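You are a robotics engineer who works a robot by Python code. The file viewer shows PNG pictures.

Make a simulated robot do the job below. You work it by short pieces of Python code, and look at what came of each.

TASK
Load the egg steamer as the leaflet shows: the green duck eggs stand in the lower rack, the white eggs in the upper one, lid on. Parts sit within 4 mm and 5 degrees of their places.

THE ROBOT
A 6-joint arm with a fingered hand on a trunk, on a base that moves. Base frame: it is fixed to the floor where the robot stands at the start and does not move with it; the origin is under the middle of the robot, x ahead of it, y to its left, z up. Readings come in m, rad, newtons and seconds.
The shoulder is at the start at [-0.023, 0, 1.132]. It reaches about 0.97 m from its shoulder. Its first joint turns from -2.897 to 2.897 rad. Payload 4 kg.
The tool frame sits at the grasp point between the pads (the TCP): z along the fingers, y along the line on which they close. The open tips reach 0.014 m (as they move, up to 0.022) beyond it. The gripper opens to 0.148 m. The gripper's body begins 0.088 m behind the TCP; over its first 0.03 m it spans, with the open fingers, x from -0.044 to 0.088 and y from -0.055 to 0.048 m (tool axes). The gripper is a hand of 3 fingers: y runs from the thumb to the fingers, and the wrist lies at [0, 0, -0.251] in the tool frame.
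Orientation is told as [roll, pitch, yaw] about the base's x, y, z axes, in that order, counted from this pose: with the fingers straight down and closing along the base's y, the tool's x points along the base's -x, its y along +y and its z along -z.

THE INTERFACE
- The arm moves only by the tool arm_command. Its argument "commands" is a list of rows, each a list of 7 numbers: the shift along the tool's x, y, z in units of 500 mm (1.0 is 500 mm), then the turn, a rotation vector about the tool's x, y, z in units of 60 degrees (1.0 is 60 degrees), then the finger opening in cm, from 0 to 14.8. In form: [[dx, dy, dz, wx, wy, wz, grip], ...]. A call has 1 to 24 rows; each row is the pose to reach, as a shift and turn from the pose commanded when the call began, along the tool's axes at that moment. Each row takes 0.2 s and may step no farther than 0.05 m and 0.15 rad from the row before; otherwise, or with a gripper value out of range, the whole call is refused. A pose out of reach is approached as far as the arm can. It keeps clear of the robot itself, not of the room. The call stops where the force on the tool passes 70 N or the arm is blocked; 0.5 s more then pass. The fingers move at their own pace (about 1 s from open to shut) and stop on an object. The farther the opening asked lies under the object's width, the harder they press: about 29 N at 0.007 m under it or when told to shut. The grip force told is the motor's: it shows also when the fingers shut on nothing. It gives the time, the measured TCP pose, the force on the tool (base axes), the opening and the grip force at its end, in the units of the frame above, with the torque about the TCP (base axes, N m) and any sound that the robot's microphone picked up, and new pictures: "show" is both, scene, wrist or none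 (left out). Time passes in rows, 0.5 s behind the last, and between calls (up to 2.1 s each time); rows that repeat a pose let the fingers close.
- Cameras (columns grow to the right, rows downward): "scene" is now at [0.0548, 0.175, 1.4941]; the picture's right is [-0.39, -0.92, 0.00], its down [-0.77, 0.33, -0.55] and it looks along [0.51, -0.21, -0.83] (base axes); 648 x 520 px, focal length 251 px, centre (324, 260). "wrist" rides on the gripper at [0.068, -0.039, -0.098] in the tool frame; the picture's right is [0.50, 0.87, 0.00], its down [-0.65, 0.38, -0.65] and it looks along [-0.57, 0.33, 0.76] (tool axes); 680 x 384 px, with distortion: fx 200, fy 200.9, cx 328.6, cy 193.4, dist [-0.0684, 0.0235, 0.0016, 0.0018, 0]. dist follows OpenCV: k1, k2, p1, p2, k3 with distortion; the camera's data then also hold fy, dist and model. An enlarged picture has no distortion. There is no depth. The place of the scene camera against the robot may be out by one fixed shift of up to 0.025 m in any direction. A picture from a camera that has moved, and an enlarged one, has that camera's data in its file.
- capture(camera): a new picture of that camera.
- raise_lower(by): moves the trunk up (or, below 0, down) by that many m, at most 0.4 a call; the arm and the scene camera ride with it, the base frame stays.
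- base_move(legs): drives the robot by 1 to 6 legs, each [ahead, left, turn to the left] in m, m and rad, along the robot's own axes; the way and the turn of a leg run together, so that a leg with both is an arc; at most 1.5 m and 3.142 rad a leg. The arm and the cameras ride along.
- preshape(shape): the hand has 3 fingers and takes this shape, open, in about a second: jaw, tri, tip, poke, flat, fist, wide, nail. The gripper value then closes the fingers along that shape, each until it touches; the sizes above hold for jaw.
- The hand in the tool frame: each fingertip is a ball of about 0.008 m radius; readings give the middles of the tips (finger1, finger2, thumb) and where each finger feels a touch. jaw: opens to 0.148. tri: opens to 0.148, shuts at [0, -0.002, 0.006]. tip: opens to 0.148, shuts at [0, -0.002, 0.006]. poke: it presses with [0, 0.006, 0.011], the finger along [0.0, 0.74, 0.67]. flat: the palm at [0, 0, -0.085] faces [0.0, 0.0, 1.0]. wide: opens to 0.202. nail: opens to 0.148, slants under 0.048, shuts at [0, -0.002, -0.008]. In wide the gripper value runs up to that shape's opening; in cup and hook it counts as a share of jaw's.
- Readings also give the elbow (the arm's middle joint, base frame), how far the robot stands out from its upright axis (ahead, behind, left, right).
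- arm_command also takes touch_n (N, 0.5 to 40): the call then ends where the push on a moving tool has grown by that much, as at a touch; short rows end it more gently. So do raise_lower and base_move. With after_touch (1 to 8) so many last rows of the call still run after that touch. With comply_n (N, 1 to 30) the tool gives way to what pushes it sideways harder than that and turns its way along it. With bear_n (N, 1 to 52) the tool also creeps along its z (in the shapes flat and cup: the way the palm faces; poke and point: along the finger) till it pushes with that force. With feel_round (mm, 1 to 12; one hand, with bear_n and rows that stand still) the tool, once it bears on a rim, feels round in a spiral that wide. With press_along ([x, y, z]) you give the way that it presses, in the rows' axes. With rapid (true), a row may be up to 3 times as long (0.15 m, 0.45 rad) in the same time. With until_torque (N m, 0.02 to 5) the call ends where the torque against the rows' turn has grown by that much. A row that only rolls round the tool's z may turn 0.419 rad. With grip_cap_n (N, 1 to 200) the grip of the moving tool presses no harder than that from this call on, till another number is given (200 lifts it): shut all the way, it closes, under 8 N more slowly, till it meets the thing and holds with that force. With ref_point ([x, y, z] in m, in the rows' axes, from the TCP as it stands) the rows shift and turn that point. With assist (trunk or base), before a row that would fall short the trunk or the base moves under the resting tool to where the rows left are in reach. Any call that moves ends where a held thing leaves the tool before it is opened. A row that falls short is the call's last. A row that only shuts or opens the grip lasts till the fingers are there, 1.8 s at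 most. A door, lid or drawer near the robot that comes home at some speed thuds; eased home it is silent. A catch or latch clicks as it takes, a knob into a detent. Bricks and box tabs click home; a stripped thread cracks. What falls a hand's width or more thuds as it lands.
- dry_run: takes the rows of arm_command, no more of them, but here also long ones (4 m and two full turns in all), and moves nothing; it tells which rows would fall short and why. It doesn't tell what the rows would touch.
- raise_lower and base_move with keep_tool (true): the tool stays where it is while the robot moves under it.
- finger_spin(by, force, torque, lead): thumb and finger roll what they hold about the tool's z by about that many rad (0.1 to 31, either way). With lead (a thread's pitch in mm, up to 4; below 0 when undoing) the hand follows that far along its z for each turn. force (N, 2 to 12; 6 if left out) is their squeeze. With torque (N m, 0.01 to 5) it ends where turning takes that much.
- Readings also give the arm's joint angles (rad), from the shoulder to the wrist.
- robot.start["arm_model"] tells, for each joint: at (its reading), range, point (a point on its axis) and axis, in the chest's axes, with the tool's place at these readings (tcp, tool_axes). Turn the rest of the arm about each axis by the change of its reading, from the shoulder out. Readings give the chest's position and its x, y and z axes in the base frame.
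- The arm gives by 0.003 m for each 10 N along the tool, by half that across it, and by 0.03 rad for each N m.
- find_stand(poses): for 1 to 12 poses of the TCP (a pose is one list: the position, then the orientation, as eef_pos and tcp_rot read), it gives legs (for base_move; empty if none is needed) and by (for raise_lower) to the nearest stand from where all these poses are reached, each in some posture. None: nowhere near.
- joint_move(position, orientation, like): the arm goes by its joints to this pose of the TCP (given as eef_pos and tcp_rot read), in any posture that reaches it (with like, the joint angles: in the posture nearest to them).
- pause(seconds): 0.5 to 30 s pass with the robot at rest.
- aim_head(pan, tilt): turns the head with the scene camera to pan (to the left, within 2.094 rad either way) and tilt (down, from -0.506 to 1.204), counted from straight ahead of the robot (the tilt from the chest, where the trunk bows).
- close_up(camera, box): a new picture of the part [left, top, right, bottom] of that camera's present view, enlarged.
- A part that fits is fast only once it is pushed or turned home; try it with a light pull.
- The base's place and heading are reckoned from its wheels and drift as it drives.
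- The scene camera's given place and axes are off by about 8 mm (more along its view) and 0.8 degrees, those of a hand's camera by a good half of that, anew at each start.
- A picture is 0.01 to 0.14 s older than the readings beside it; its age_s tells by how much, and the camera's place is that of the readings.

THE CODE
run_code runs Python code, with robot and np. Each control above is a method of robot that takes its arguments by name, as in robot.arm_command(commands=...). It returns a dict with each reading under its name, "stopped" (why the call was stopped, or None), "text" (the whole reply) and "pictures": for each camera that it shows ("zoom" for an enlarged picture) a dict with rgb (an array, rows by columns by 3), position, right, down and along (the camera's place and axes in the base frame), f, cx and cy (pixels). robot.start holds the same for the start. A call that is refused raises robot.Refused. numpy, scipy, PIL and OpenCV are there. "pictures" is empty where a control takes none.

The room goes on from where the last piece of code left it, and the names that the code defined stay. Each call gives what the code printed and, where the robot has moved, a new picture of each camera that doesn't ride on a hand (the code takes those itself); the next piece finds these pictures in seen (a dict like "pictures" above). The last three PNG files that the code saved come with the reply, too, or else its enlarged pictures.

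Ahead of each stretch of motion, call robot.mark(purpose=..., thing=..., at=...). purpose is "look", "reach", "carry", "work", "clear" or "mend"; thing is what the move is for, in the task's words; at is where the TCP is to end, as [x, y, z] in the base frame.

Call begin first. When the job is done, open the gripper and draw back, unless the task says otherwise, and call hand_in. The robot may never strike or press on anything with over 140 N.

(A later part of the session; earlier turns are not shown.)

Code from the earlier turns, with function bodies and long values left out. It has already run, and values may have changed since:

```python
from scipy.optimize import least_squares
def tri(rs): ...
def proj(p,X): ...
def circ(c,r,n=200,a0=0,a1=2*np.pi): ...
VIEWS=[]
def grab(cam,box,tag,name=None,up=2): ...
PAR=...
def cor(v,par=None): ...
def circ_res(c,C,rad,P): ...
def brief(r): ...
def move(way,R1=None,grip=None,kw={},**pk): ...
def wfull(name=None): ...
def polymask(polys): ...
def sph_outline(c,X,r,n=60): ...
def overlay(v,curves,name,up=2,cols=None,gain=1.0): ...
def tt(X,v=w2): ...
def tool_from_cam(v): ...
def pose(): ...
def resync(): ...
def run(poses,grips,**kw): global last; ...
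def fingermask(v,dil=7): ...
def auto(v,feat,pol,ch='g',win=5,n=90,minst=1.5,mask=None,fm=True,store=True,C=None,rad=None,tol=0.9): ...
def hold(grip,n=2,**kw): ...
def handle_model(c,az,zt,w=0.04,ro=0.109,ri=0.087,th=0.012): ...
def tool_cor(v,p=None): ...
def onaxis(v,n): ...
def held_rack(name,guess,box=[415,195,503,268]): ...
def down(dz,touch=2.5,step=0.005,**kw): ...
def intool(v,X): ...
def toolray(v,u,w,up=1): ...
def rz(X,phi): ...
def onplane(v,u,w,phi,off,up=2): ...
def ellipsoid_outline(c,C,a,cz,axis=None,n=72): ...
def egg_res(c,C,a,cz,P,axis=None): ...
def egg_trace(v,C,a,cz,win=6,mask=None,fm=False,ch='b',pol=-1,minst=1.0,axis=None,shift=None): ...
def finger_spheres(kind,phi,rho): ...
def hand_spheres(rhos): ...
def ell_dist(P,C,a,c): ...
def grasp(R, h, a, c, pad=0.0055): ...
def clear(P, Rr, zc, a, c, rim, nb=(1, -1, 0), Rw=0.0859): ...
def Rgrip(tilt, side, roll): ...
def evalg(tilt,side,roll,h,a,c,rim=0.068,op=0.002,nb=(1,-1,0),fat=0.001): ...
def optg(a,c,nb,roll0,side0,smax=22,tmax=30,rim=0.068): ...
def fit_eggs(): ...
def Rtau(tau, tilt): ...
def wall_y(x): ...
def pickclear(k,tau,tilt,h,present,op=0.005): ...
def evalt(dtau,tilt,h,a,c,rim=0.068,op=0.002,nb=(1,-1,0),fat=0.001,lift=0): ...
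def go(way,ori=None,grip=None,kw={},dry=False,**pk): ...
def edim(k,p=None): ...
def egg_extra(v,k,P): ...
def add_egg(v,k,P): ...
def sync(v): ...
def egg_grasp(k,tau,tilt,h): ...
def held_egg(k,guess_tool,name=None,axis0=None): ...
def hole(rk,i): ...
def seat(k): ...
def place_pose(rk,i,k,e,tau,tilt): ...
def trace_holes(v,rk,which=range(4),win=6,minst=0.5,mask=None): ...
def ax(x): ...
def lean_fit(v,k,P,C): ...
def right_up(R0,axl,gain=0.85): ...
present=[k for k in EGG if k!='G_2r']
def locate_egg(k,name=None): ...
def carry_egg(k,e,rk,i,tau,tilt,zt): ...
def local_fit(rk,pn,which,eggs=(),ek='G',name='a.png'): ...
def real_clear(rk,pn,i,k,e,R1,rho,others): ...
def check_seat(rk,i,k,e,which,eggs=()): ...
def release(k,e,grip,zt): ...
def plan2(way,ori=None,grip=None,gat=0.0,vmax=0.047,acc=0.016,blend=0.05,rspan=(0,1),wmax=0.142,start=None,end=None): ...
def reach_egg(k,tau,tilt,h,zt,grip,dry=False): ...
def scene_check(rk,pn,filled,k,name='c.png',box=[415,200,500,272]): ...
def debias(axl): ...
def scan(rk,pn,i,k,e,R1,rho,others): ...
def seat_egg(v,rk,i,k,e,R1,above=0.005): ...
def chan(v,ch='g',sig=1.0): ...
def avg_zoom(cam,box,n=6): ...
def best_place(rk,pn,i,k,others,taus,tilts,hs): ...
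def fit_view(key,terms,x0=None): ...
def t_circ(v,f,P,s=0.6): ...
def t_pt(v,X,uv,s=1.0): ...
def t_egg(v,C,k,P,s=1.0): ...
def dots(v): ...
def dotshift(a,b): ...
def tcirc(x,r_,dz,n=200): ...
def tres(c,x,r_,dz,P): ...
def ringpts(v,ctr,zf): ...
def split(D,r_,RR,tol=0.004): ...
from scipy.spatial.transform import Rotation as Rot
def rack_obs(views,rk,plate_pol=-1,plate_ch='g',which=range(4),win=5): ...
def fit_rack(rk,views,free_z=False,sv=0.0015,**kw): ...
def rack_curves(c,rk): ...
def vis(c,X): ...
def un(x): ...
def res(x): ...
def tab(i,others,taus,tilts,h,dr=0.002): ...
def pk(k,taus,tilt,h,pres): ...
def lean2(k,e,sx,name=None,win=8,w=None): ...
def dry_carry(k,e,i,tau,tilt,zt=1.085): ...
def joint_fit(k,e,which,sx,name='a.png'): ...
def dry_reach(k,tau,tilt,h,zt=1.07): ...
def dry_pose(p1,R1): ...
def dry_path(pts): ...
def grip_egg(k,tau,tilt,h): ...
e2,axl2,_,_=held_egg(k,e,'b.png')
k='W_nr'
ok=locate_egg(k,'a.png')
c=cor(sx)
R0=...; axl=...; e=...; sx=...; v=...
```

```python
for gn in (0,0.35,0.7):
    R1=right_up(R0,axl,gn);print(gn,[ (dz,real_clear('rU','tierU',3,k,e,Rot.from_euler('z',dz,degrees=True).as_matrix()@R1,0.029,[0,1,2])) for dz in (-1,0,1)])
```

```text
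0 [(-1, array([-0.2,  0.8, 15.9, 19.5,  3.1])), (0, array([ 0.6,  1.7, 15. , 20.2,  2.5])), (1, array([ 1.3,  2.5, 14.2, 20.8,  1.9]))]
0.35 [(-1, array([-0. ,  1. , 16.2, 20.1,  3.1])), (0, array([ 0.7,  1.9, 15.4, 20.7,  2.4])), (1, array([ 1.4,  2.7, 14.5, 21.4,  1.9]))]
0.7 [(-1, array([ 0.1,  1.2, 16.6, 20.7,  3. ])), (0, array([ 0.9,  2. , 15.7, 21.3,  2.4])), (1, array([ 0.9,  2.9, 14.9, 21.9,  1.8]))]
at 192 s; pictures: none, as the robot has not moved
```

```python
R1=Rot.from_euler('z',0.8,degrees=True).as_matrix()@right_up(R0,axl,0.4)
t1=seat_egg(v,'rU',3,k,e,R1)
e2,axl2,_,_=held_egg(k,e,'b.png')
wfull('w1.png')
sx=grab('scene',[435,175,505,245],'pot');sx['t']=1.9;c=cor(sx)
overlay(sx,[ellipsoid_outline(c,hole('rU',i)+[0,0,seat(k)],*edim(k)) for i in (0,1,2,3)],'c.png',gain=1.6)
print(t1)
```

```text
shift [ -3.1   0.3 -59.9]
{'t': 194.1, 'stopped': None, 'eef_pos': [0.5528, -0.3987, 0.9709], 'tcp_rot': [-0.426, -0.005, -0.455], 'force': [0.1, -0.4, -0.9], 'torque': [0.0, 0.0, 0.0], 'opening': 0.0389, 'gripper_force': 7.0, 'fingertips': [[0.0227, 0.0142, 0.0048], [-0.0226, 0.0134, 0.0061], [0.0005, -0.026, 0.0052]]}
['touch: [[0.0176, 0.0119, 0.0072], [-0.0177, 0.0121, 0.007], [0.0003, -0.0198, 0.0063]]', 'joint angles: [0.682, 0.565, 0.0, 1.648, -0.48, 0.789, -1.452]', "joints allow a turn about the tool's z of: [4.363, -1.571]", 'chest position: [0.1421, 0.0302, 1.1346]']
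cmd [ 0.5521 -0.3988  0.9686] cam-tcp [ 0.5512 -0.3983  0.9698] [-24.5434  -0.2173 -26.1724]
{'t': 195.7, 'stopped': "stopped in row 5: the force on the tool changed by as much as was asked; the commanded pose now lies on the row's line, as far along as the tool got", 'eef_pos': [0.553, -0.398, 0.9639], 'tcp_rot': [-0.425, -0.008, -0.455], 'force': [-0.2, -0.2, 0.6], 'torque': [-0.03, 0.03, 0.0], 'opening': 0.0383, 'gripper_force': 8.3, 'fingertips': [[0.0233, 0.013, 0.0048], [-0.023, 0.0143, 0.0052], [0.0, -0.0257, 0.0066]]}
['touch: [[0.018, 0.0115, 0.0072], [-0.0179, 0.0125, 0.0062], [-0.0001, -0.0196, 0.0062]]', 'joint angles: [0.681, 0.574, 0.0, 1.649, -0.487, 0.778, -1.442]', "joints allow a turn about the tool's z of: [4.363, -1.571]", 'chest position: [0.1421, 0.0302, 1.1346]', "stopped in row 5: the force on the tool changed by as much as was asked; the commanded pose now lies on the row's line, as far along as the tool got"]
cmd [ 0.5521 -0.3984  0.963 ] cam-tcp [ 0.5513 -0.3988  0.962 ] [-24.5517  -0.2659 -26.1753]
n 36 egg in tool [0.0002 0.0028 0.0136] lean deg [2.4801 1.4262] sd [0.0001 0.0001 0.0003 0.0157 0.0155] rms 0.3201604436615387
[ 0.5521 -0.3988  0.9636]
at 196 s; pictures: scene, b.png, w1.png, c.png
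```

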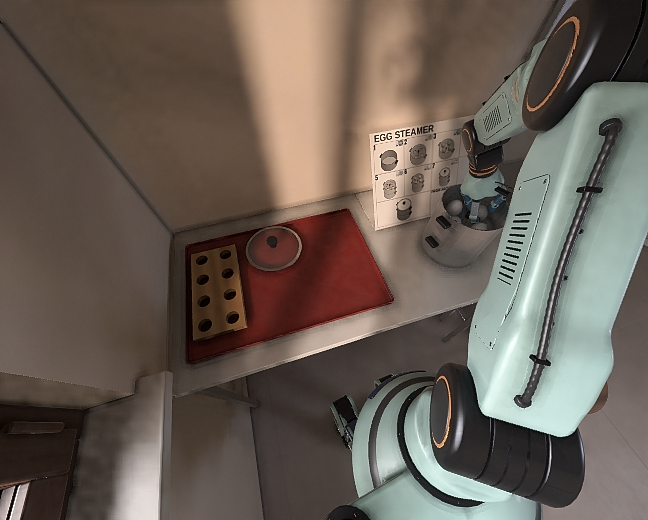

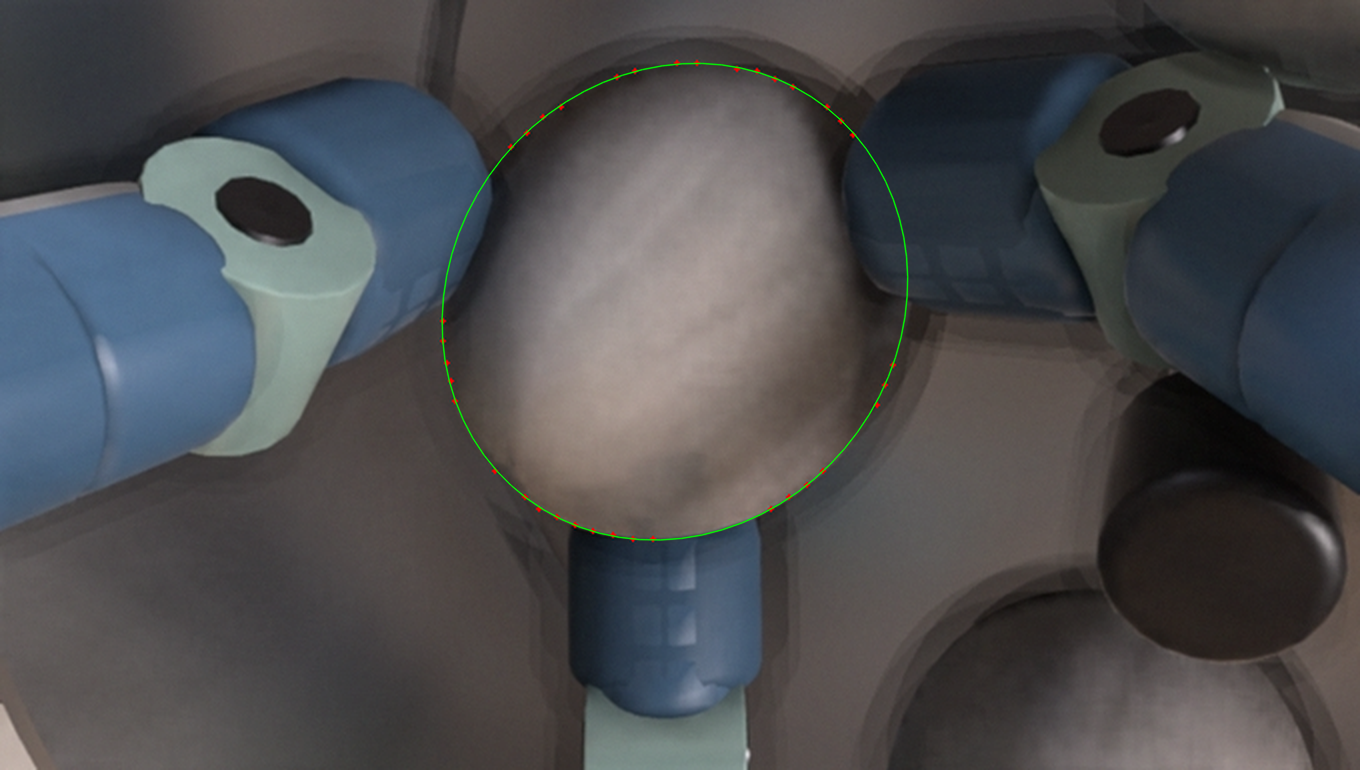

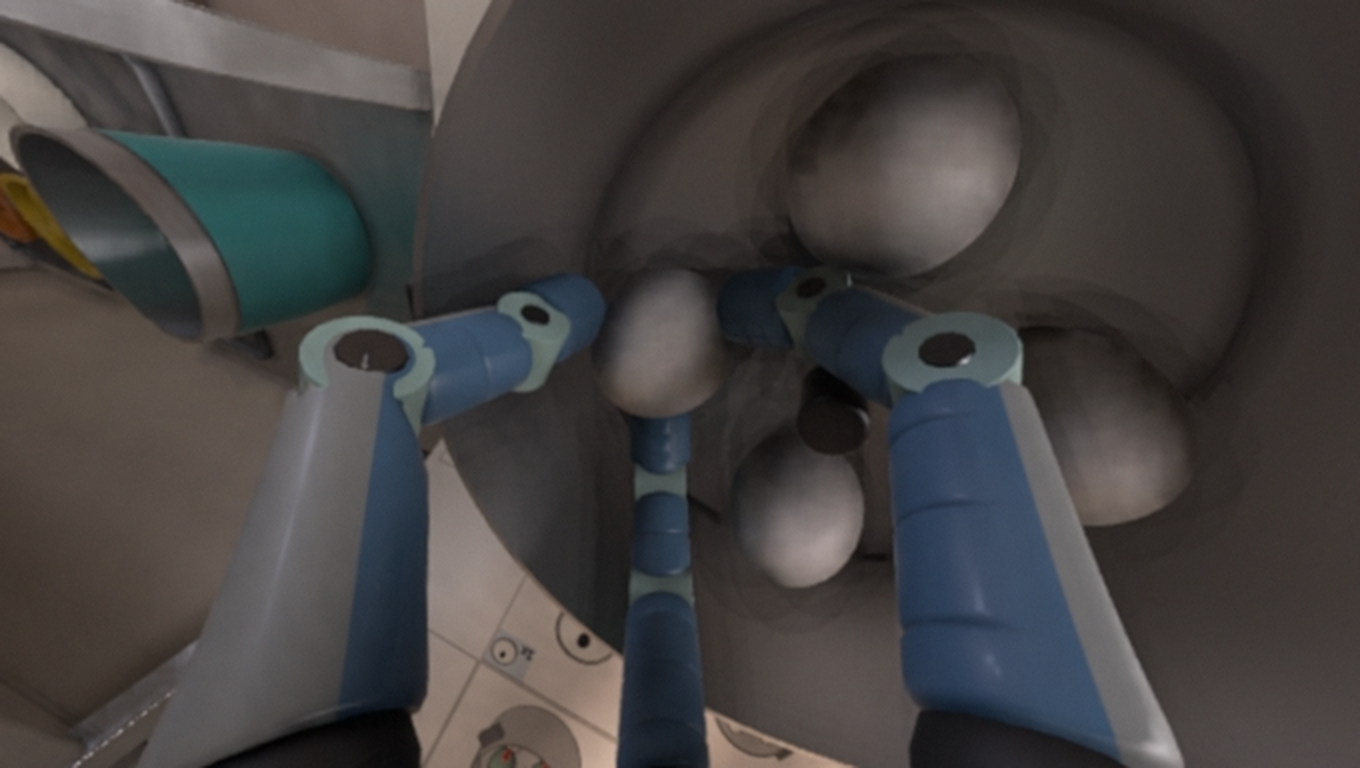

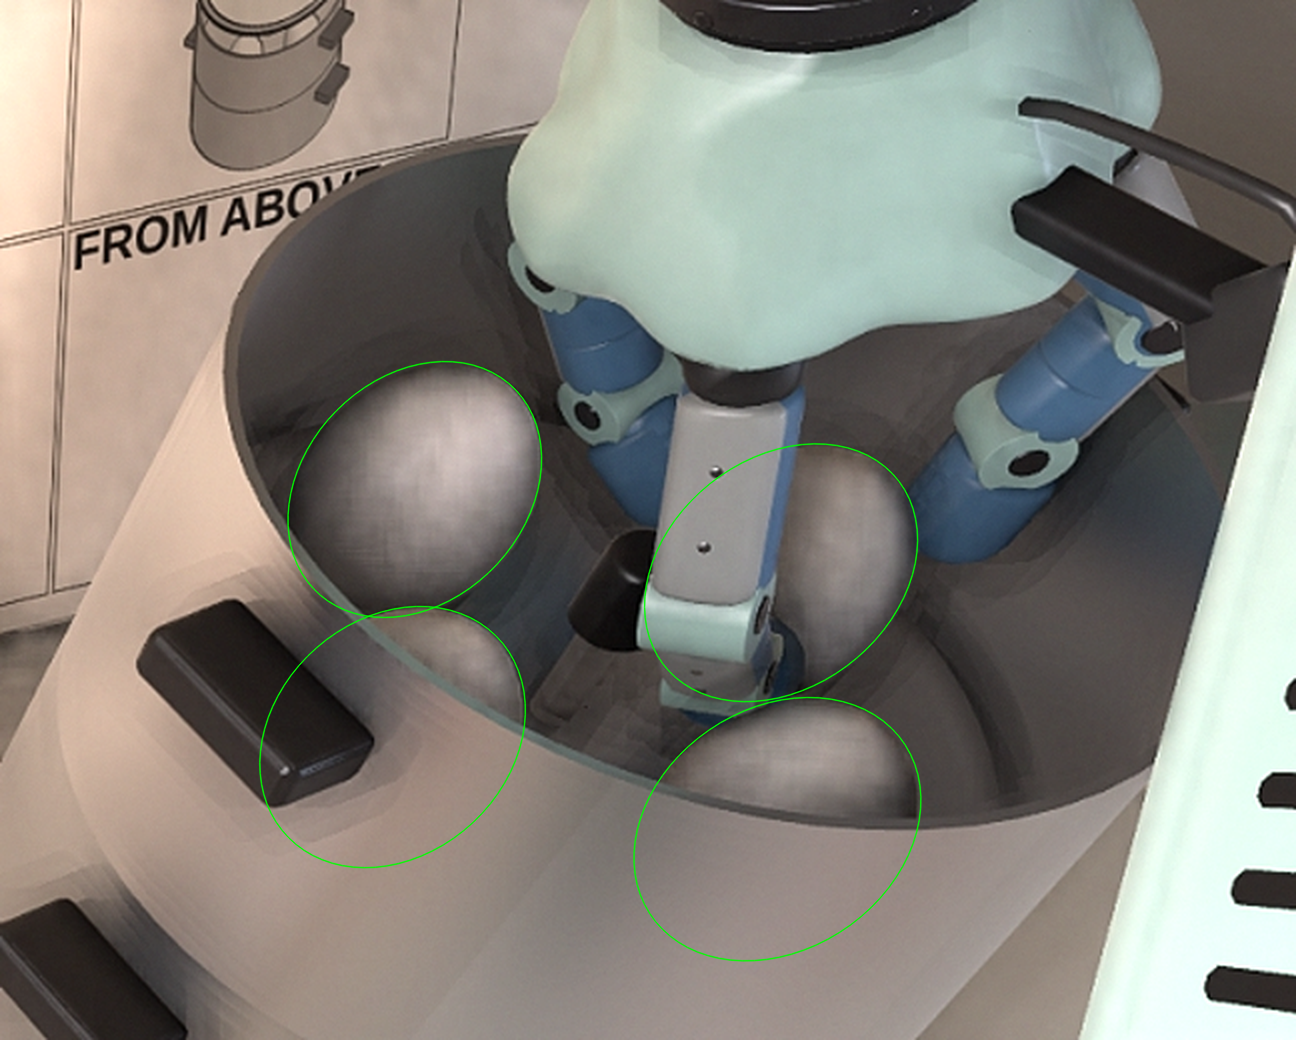

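```python
o=release(k,e2,4.35,1.07)
sx=grab('scene',[435,175,505,245],'pot');sx['t']=1.9;c=cor(sx)
overlay(sx,[ellipsoid_outline(c,hole('rU',i)+[0,0,seat(k)],*edim(k)) for i in (0,1,2,3)],'c.png',gain=1.6)
sl=grab('scene',[242,220,306,276],'s_lid2','s1.png');sl['t']=1.9
print([(i,v_['tag'],v_['cam'],v_['t']) for i,v_ in enumerate(VIEWS) if v_['tag'] in ('s_lid','w_tier','w9l','w13l','rack2')])
```

```text
{'t': 196.3, 'stopped': None, 'eef_pos': [0.553, -0.398, 0.9638], 'tcp_rot': [-0.425, -0.008, -0.455], 'force': [0.4, 0.9, -0.1], 'torque': [0.0, 0.02, -0.01], 'opening': 0.0419, 'gripper_force': 0.2, 'fingertips': [[0.026, 0.0155, 0.0054], [-0.0245, 0.0149, 0.0068], [0.0001, -0.0276, 0.006]]}
['mean force: [-0.17, -0.12, 0.96]', 'joint angles: [0.681, 0.574, 0.0, 1.649, -0.487, 0.778, -1.442]', "joints allow a turn about the tool's z of: [4.363, -1.571]", 'chest position: [0.1421, 0.0302, 1.1346]']
cmd [ 0.5521 -0.3984  0.963 ] cam-tcp [ 0.5512 -0.3988  0.9619] [-24.5337  -0.2485 -26.1739]
n 41 egg in tool [0.0003 0.0027 0.0134] lean deg [2.1513 1.1574] sd [0.0001 0.0001 0.0003 0.0144 0.0138] rms 0.2870163362783342
[(107, 'rack2', 'wrist', 113.2), (110, 'rack2', 'wrist', 114.8), (112, 'rack2', 'wrist', 116.5), (115, 'rack2', 'wrist', 120.5), (116, 'rack2', 'wrist', 122.8), (119, 'rack2', 'wrist', 124.5), (122, 'rack2', 'wrist', 125.8)]
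at 196 s; pictures: scene, c.png, s1.png
```

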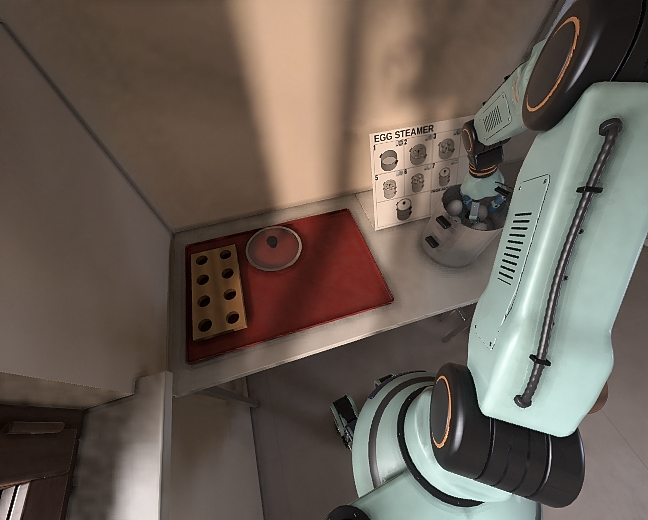

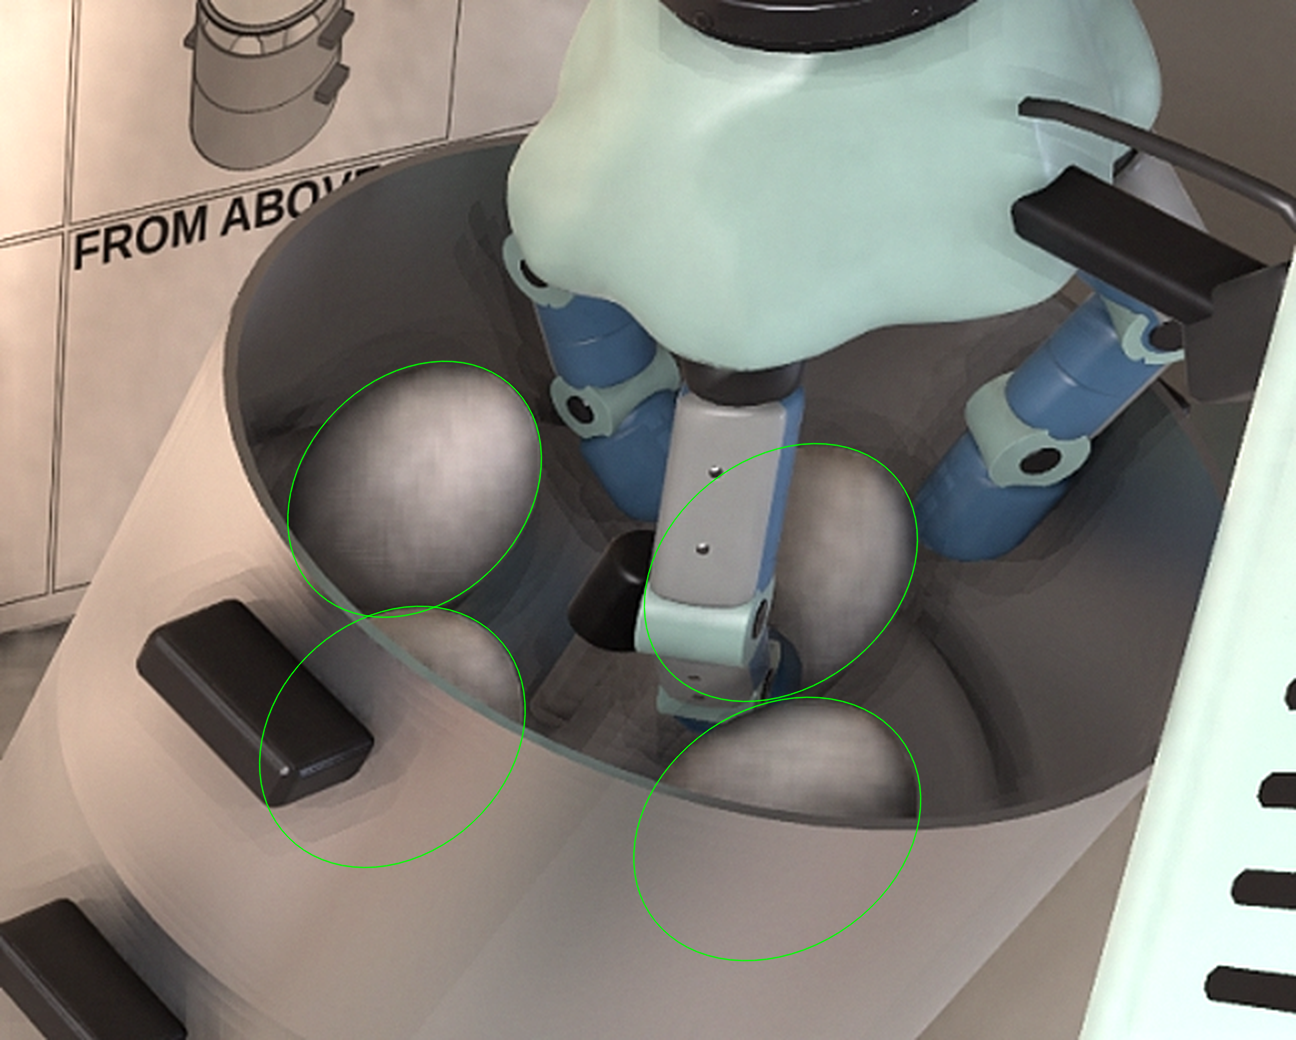

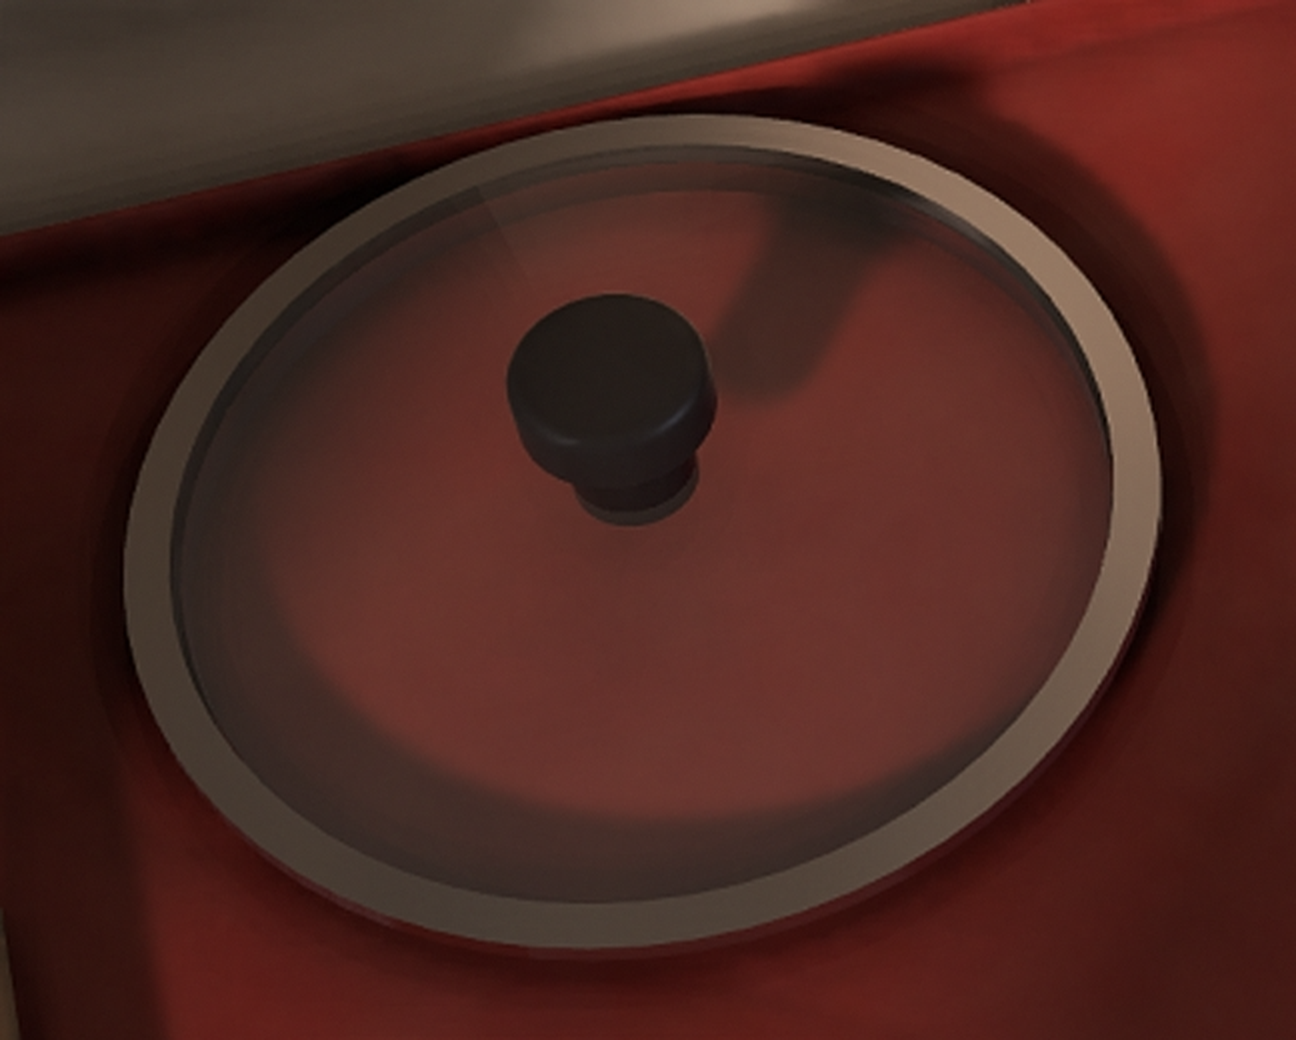

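```python
c=cor(sl);sl['dbg']=[]
P,x=auto(sl,('lid','rim'),-1,'g',n=160,win=6,minst=1.0,store=False,fm=False)
L=np.r_[x[:2],PAR['lid'][2]];print(L,x)
def fitc(pts,z0,r0):
    P=np.array(pts)/2
    s=least_squares(lambda y:circ_res(c,np.r_[L[:2],y[0]],y[1],P),[z0,r0],x_scale=0.001);print(s.x-[L[2],0],np.round(s.fun,1));return s.x
kt=fitc([[507,380],[530,325],[570,300],[615,293],[665,305],[700,340],[570,441],[674,418]],0.875,0.017)
kb=fitc([[525,445],[550,472],[575,483],[700,445],[716,405]],0.865,0.017)
kn=fitc([[580,503],[605,520],[635,526],[670,517],[697,485]],0.845,0.01)
ri=fitc([[170,560],[1113,480],[690,143],[600,902],[300,290],[1000,735]],0.835,0.082)
overlay(sl,[proj(c,circ(np.r_[L[:2],z],r_,100)) for z,r_ in (kt,kb,kn,ri,(L[2],0.0899),(L[2]-0.003,0.0899),(L[2]-0.012,0.082),(L[2]-0.004,0.082))],'s2.png',gain=1.6)
```

```text
('lid', 'rim') 160 shift mm [-0.1  0.1 -0.1]
[0.757  0.1807 0.8349] [0.757  0.1807 0.0898]
[0.0392 0.0162] [ 0.5  0.7  0.4 -0.6 -1.   0.1 -0.8  0.6]
[0.0279 0.0166] [-0.1 -0.1 -0.2  0.2  0.1]
[0.0088 0.0107] [ 0.1 -1.  -0.1  0.7  0.2]
[0.0015 0.0817] [-0.7 -0.2 -0.1  0.4  0.7  0. ]
at 196 s; pictures: s2.png
```

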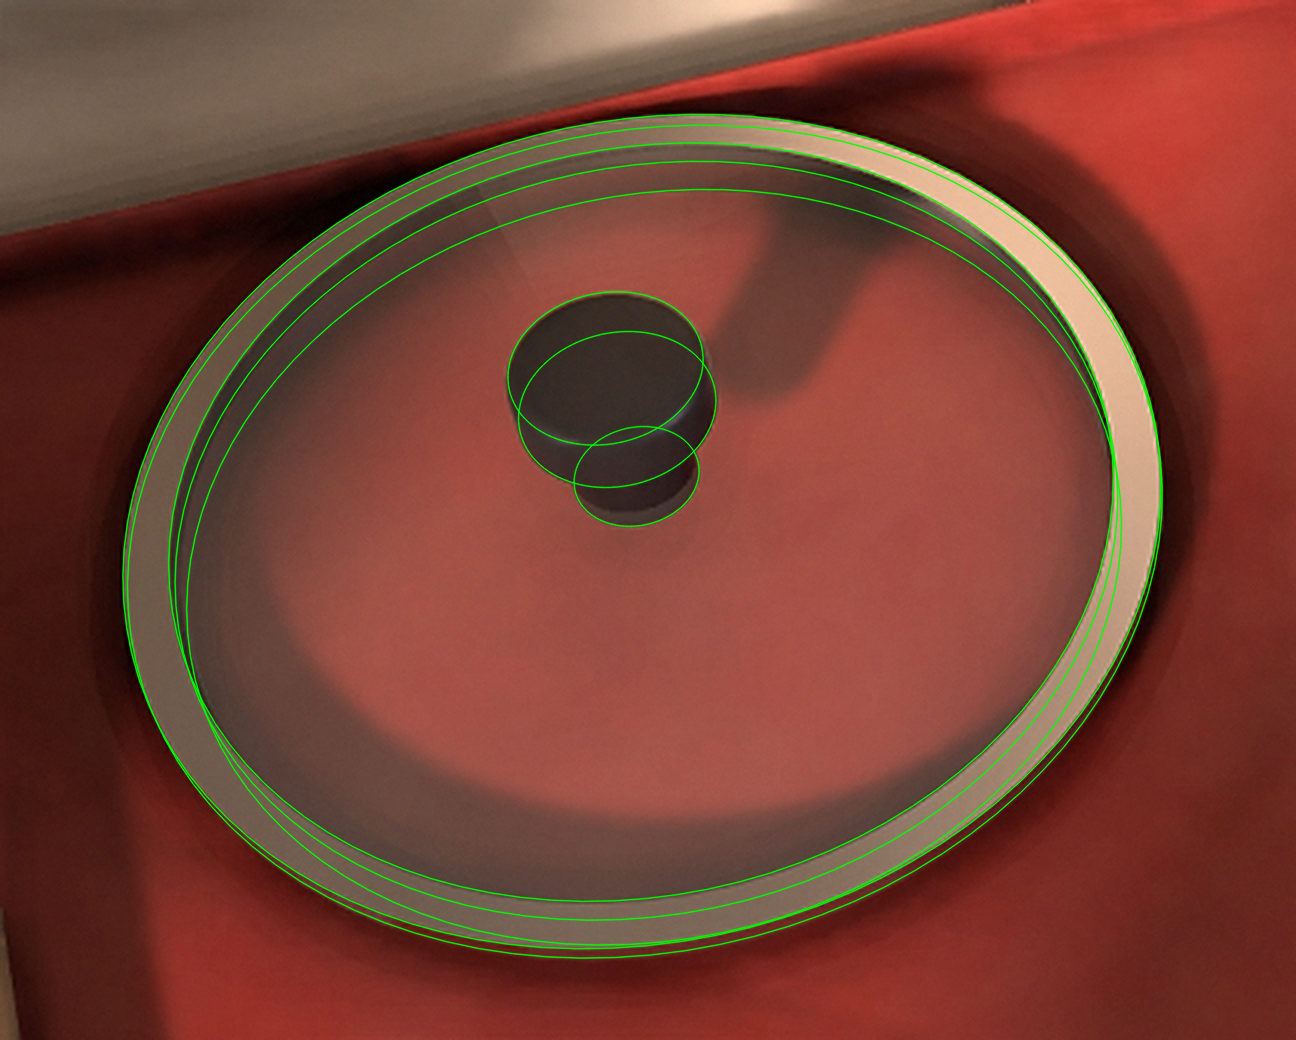

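```python
PAR['lid'][:2]=L[:2]
p,R=pose()
r=go([[p[0],p[1],1.055],[p[0]+0.004,p[1]+0.03,1.072]],(-118,21),None,rspan=(0.55,1),blend=0.02,start=[0.005,0.011,0.02],end=[0.012],vmax=0.028)
wfull('w1.png')
va=grab('wrist',[330,0,600,260],'eggs4')
sx=grab('scene',[435,175,505,245],'pot');sx['t']=1.9;c=cor(sx)
overlay(sx,[ellipsoid_outline(c,hole('rU',i)+[0,0,seat(k)],*edim(k)) for i in (0,1,2,3)],'c.png',gain=1.6)
overlay(va,[ellipsoid_outline(cor(va),hole('rU',i)+[0,0,seat(k)],*edim(k)) for i in (0,1,2,3)],'b.png',gain=1.6)
```

```text
{'t': 198.2, 'stopped': None, 'eef_pos': [0.5561, -0.3686, 1.0719], 'tcp_rot': [-0.368, 0.002, -0.491], 'force': [-0.7, 1.3, 0.6], 'torque': [0.0, 0.03, -0.01], 'opening': 0.0434, 'gripper_force': 0.0, 'fingertips': [[0.0259, 0.016, 0.0065], [-0.026, 0.014, 0.0064], [-0.0005, -0.0297, 0.0063]]}
['joint angles: [0.672, 0.401, 0.0, 1.578, -0.333, 1.025, -1.576]', "joints allow a turn about the tool's z of: [4.538, -1.396]", 'chest position: [0.142, 0.0301, 1.1346]']
cmd [ 0.5561 -0.3684  1.072 ] cam-tcp [ 0.5552 -0.369   1.0719] [-21.2291   0.1972 -28.1865]
at 198 s; pictures: scene, w1.png, c.png, b.png
```

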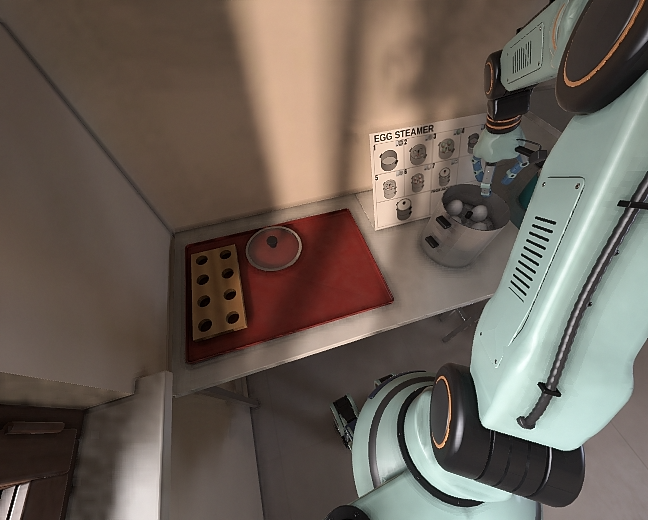

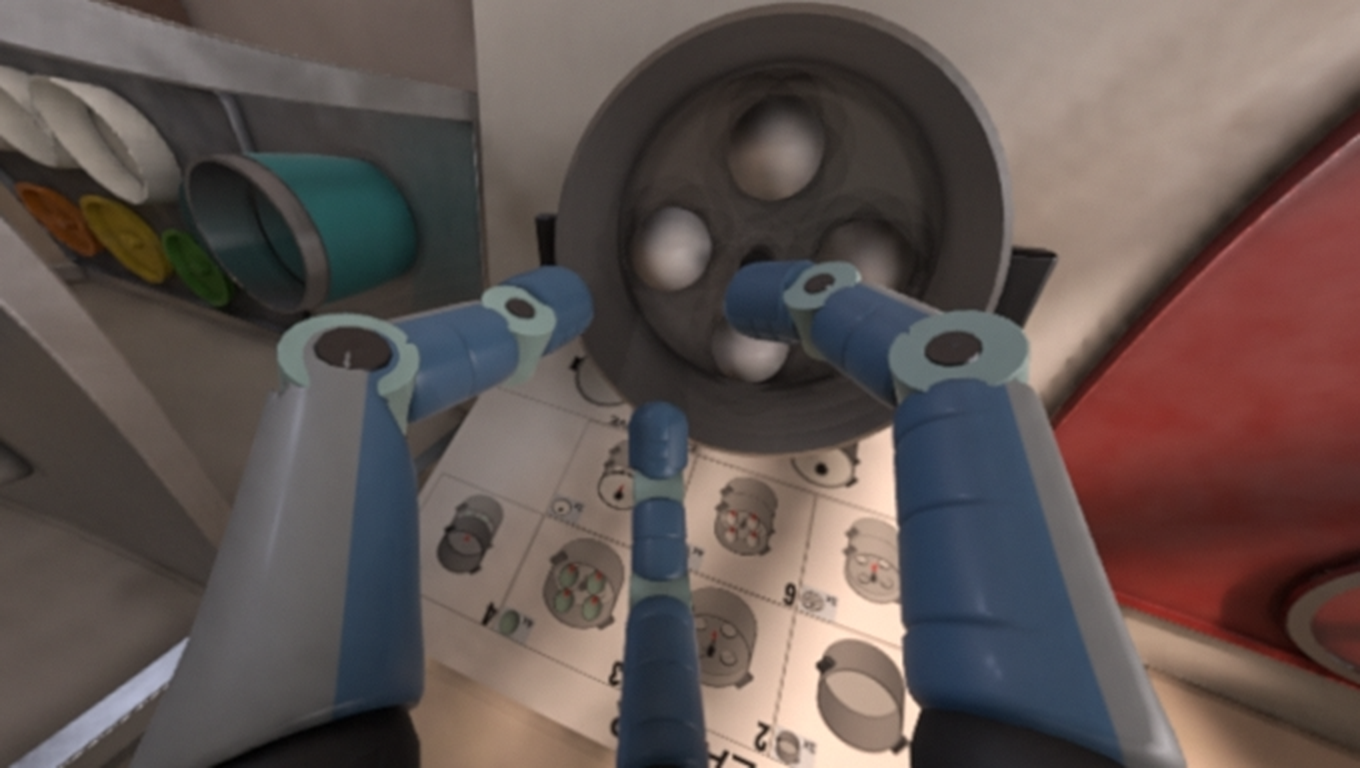

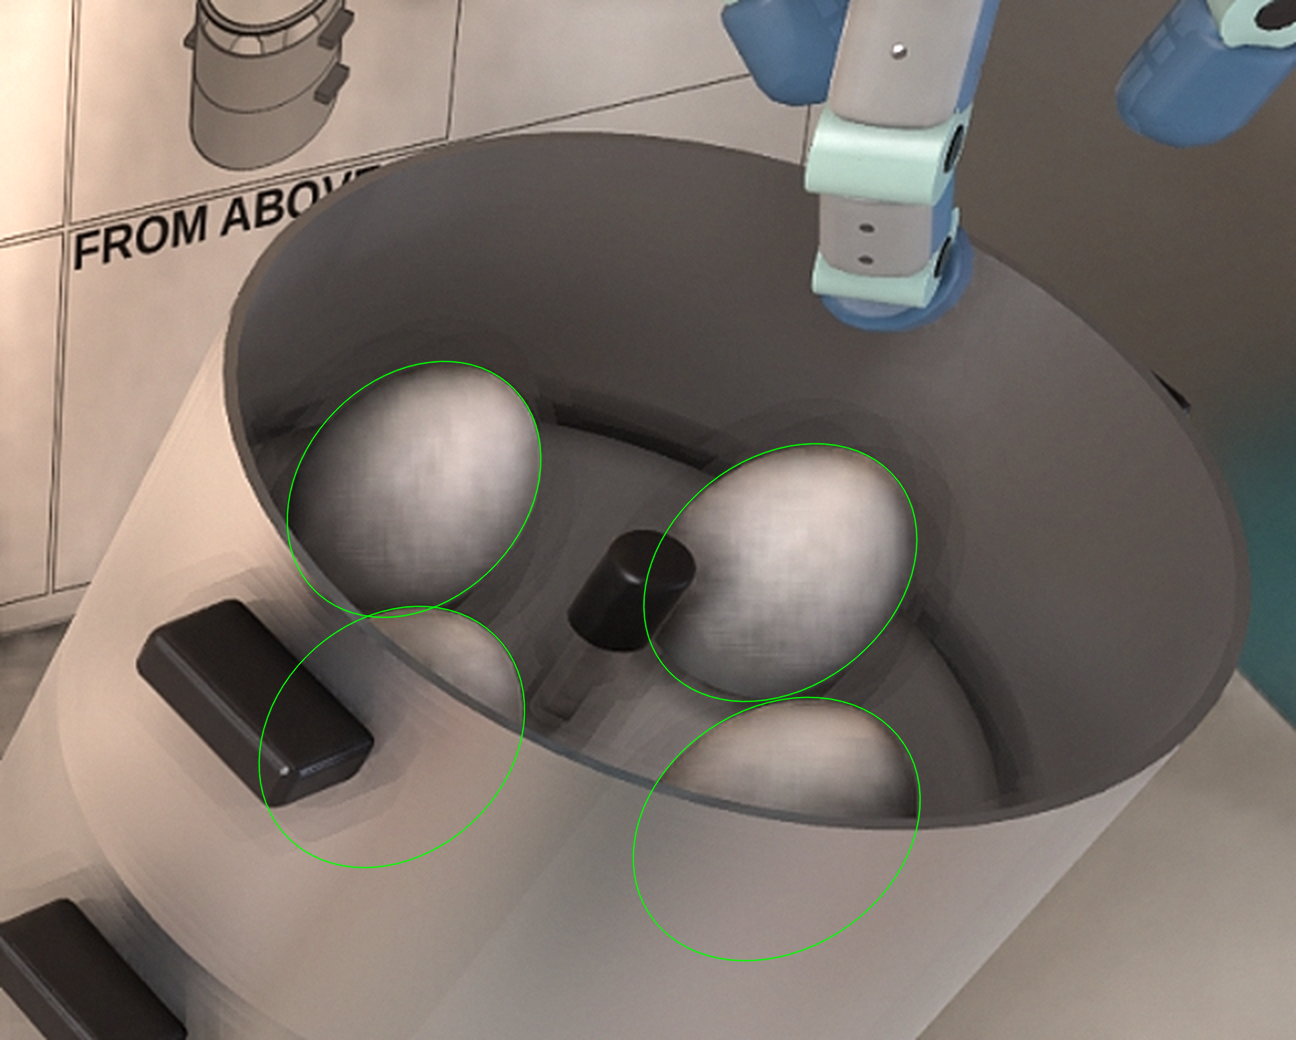

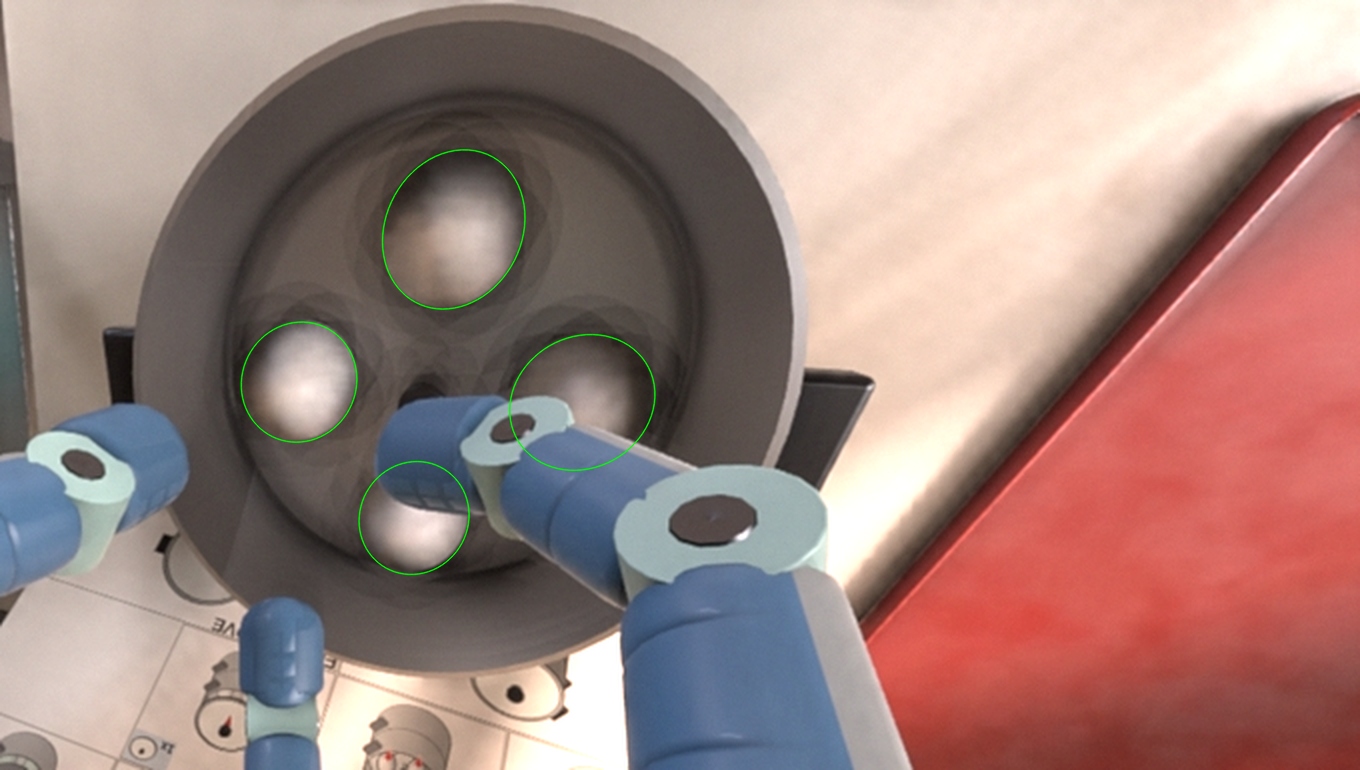

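```python
st=grab('scene',[430,172,520,245],'tier_rim');st['t']=1.9
P1,x1=auto(st,('tierU','rim'),0,'l',n=200,win=3,minst=0.5,store=False,fm=True,rad=0.0884,C=PAR['tierU'])
P2,x2=auto(va,('tierU','rim'),1,'l',n=200,win=5,minst=0.8,store=False)
overlay(st,[proj(cor(st),circ(PAR['tierU'],r_,200)) for r_ in (0.0859,0.0884)],'c.png',gain=1.5)
L=PAR['lid'];g=np.array([L[0],L[1],0.8727]);hov=g+[0,0,0.045];p,_=pose()
way=[[p[0]+0.035,p[1]+0.19,1.072],[hov[0]-0.01,hov[1]-0.035,0.985],hov]
go(way,(-125,0),5.2,gat=0.1,rspan=(0.0,0.85),blend=0.045,dry=True,vmax=0.049,start=[0.015,0.03],end=[0.01,0.022,0.036])
```

```text
('tierU', 'rim') 158 shift mm [-0.4  1.3 -0.2]
('tierU', 'rim') 78 shift mm [ 1.1 -1.5  0.3]
16 every row is in reach
fingertips at the last pose, as now bent (base frame): [[0.745, 0.208, 0.912], [0.787, 0.178, 0.912], [0.74, 0.156, 0.912]]
at 198 s; pictures: scene, c.png
```

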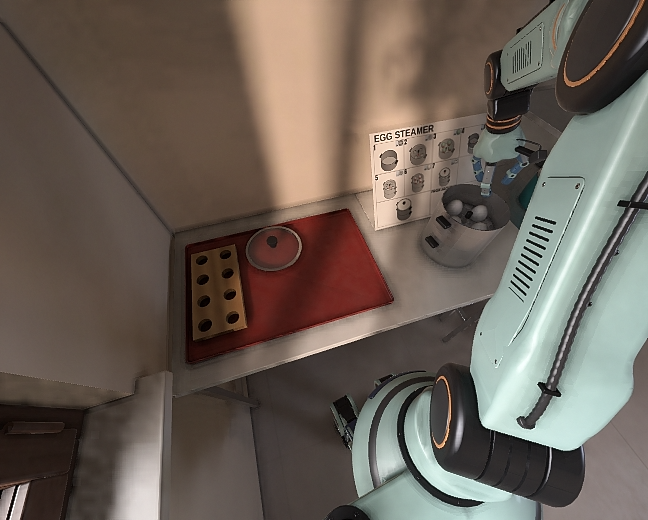

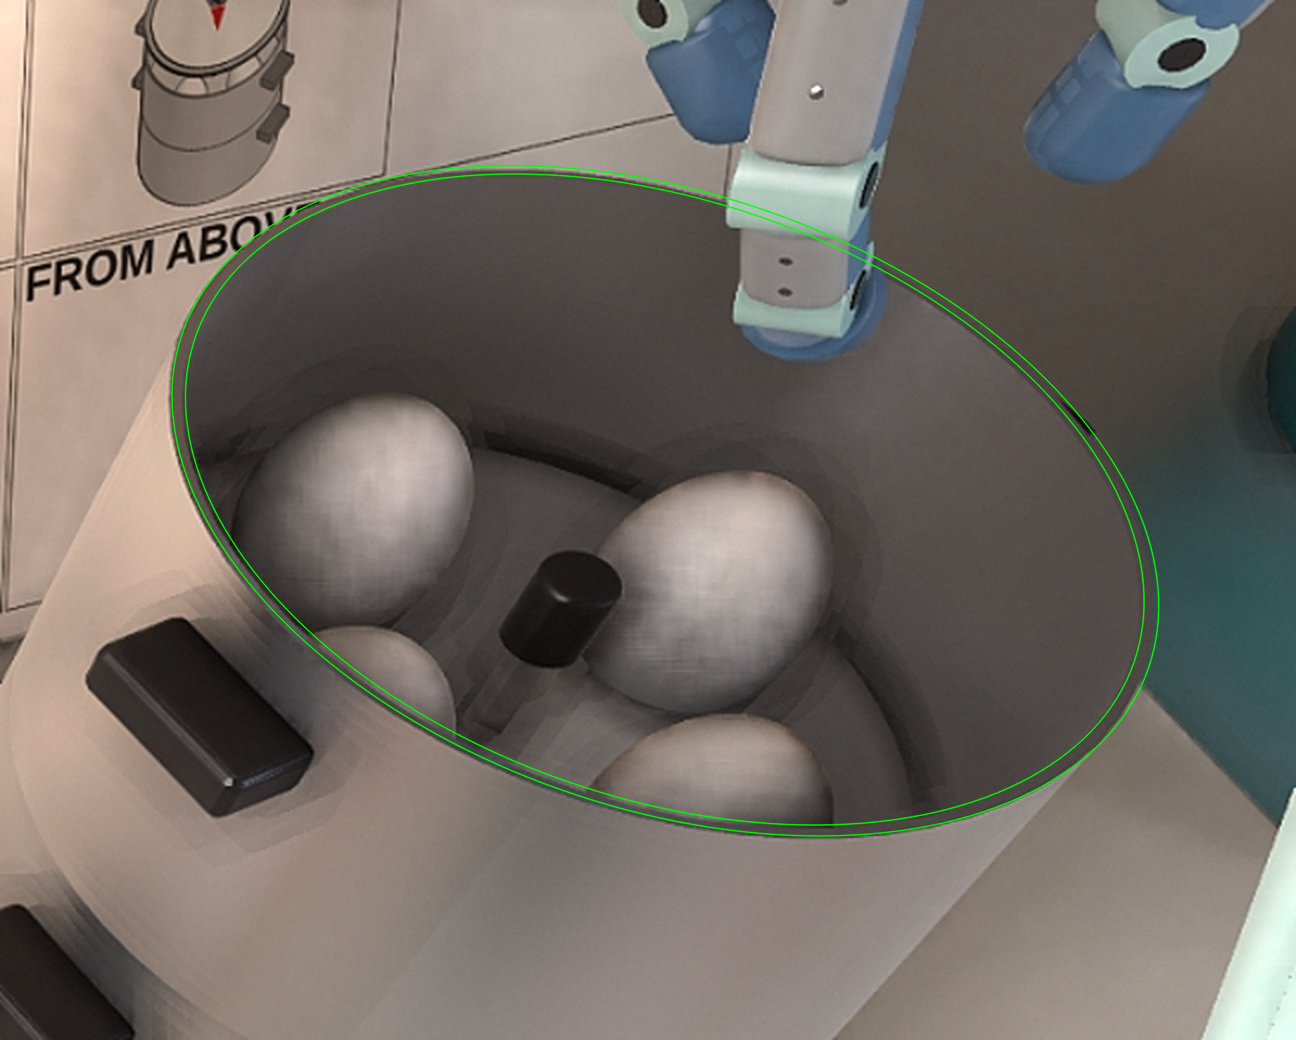

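```python
PAR['tierU']=np.array([0.5475,-0.3515,1.004])
robot.mark(purpose='reach',thing='lid',at=[float(x) for x in g])
r=go(way,(-125,0),5.2,gat=0.1,rspan=(0.0,0.85),blend=0.045,vmax=0.049,start=[0.015,0.03],end=[0.01,0.022,0.036])
vl=grab('wrist',[200,0,520,290],'lid')
sl=grab('scene',[236,215,312,281],'s_lid3');sl['t']=1.9
def lid_curves(c,C,Rl=np.eye(3)): return [proj(c,C+circ([0,0,z],r_,120)@Rl.T) for z,r_ in ((0,0.0899),(0.001,0.0817),(0.0392,0.0162),(0.0279,0.0166))]
overlay(vl,lid_curves(cor(vl),PAR['lid']),'w2.png',gain=1.3);overlay(sl,lid_curves(cor(sl),PAR['lid']),'s2.png',gain=1.3)
```

```text
{'t': 201.8, 'stopped': None, 'eef_pos': [0.7577, 0.1815, 0.9174], 'tcp_rot': [-0.003, 0.008, -0.609], 'force': [0.6, -0.7, -1.1], 'torque': [0.0, 0.0, -0.01], 'opening': 0.0511, 'gripper_force': 0.1, 'fingertips': [[0.0297, 0.0174, 0.0063], [-0.0287, 0.0172, 0.0058], [0.0, -0.0336, 0.0054]]}
['joint angles: [-0.253, 0.737, 0.0, 1.363, -0.035, 0.927, -0.689]', "joints allow a turn about the tool's z of: [3.665, -2.269]", 'chest position: [0.1421, 0.0302, 1.1346]']
cmd [0.757  0.1807 0.9177] cam-tcp [0.7566 0.1812 0.9157] [ -0.1557   0.4413 -34.8044]
at 202 s; pictures: scene, w2.png, s2.png
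```

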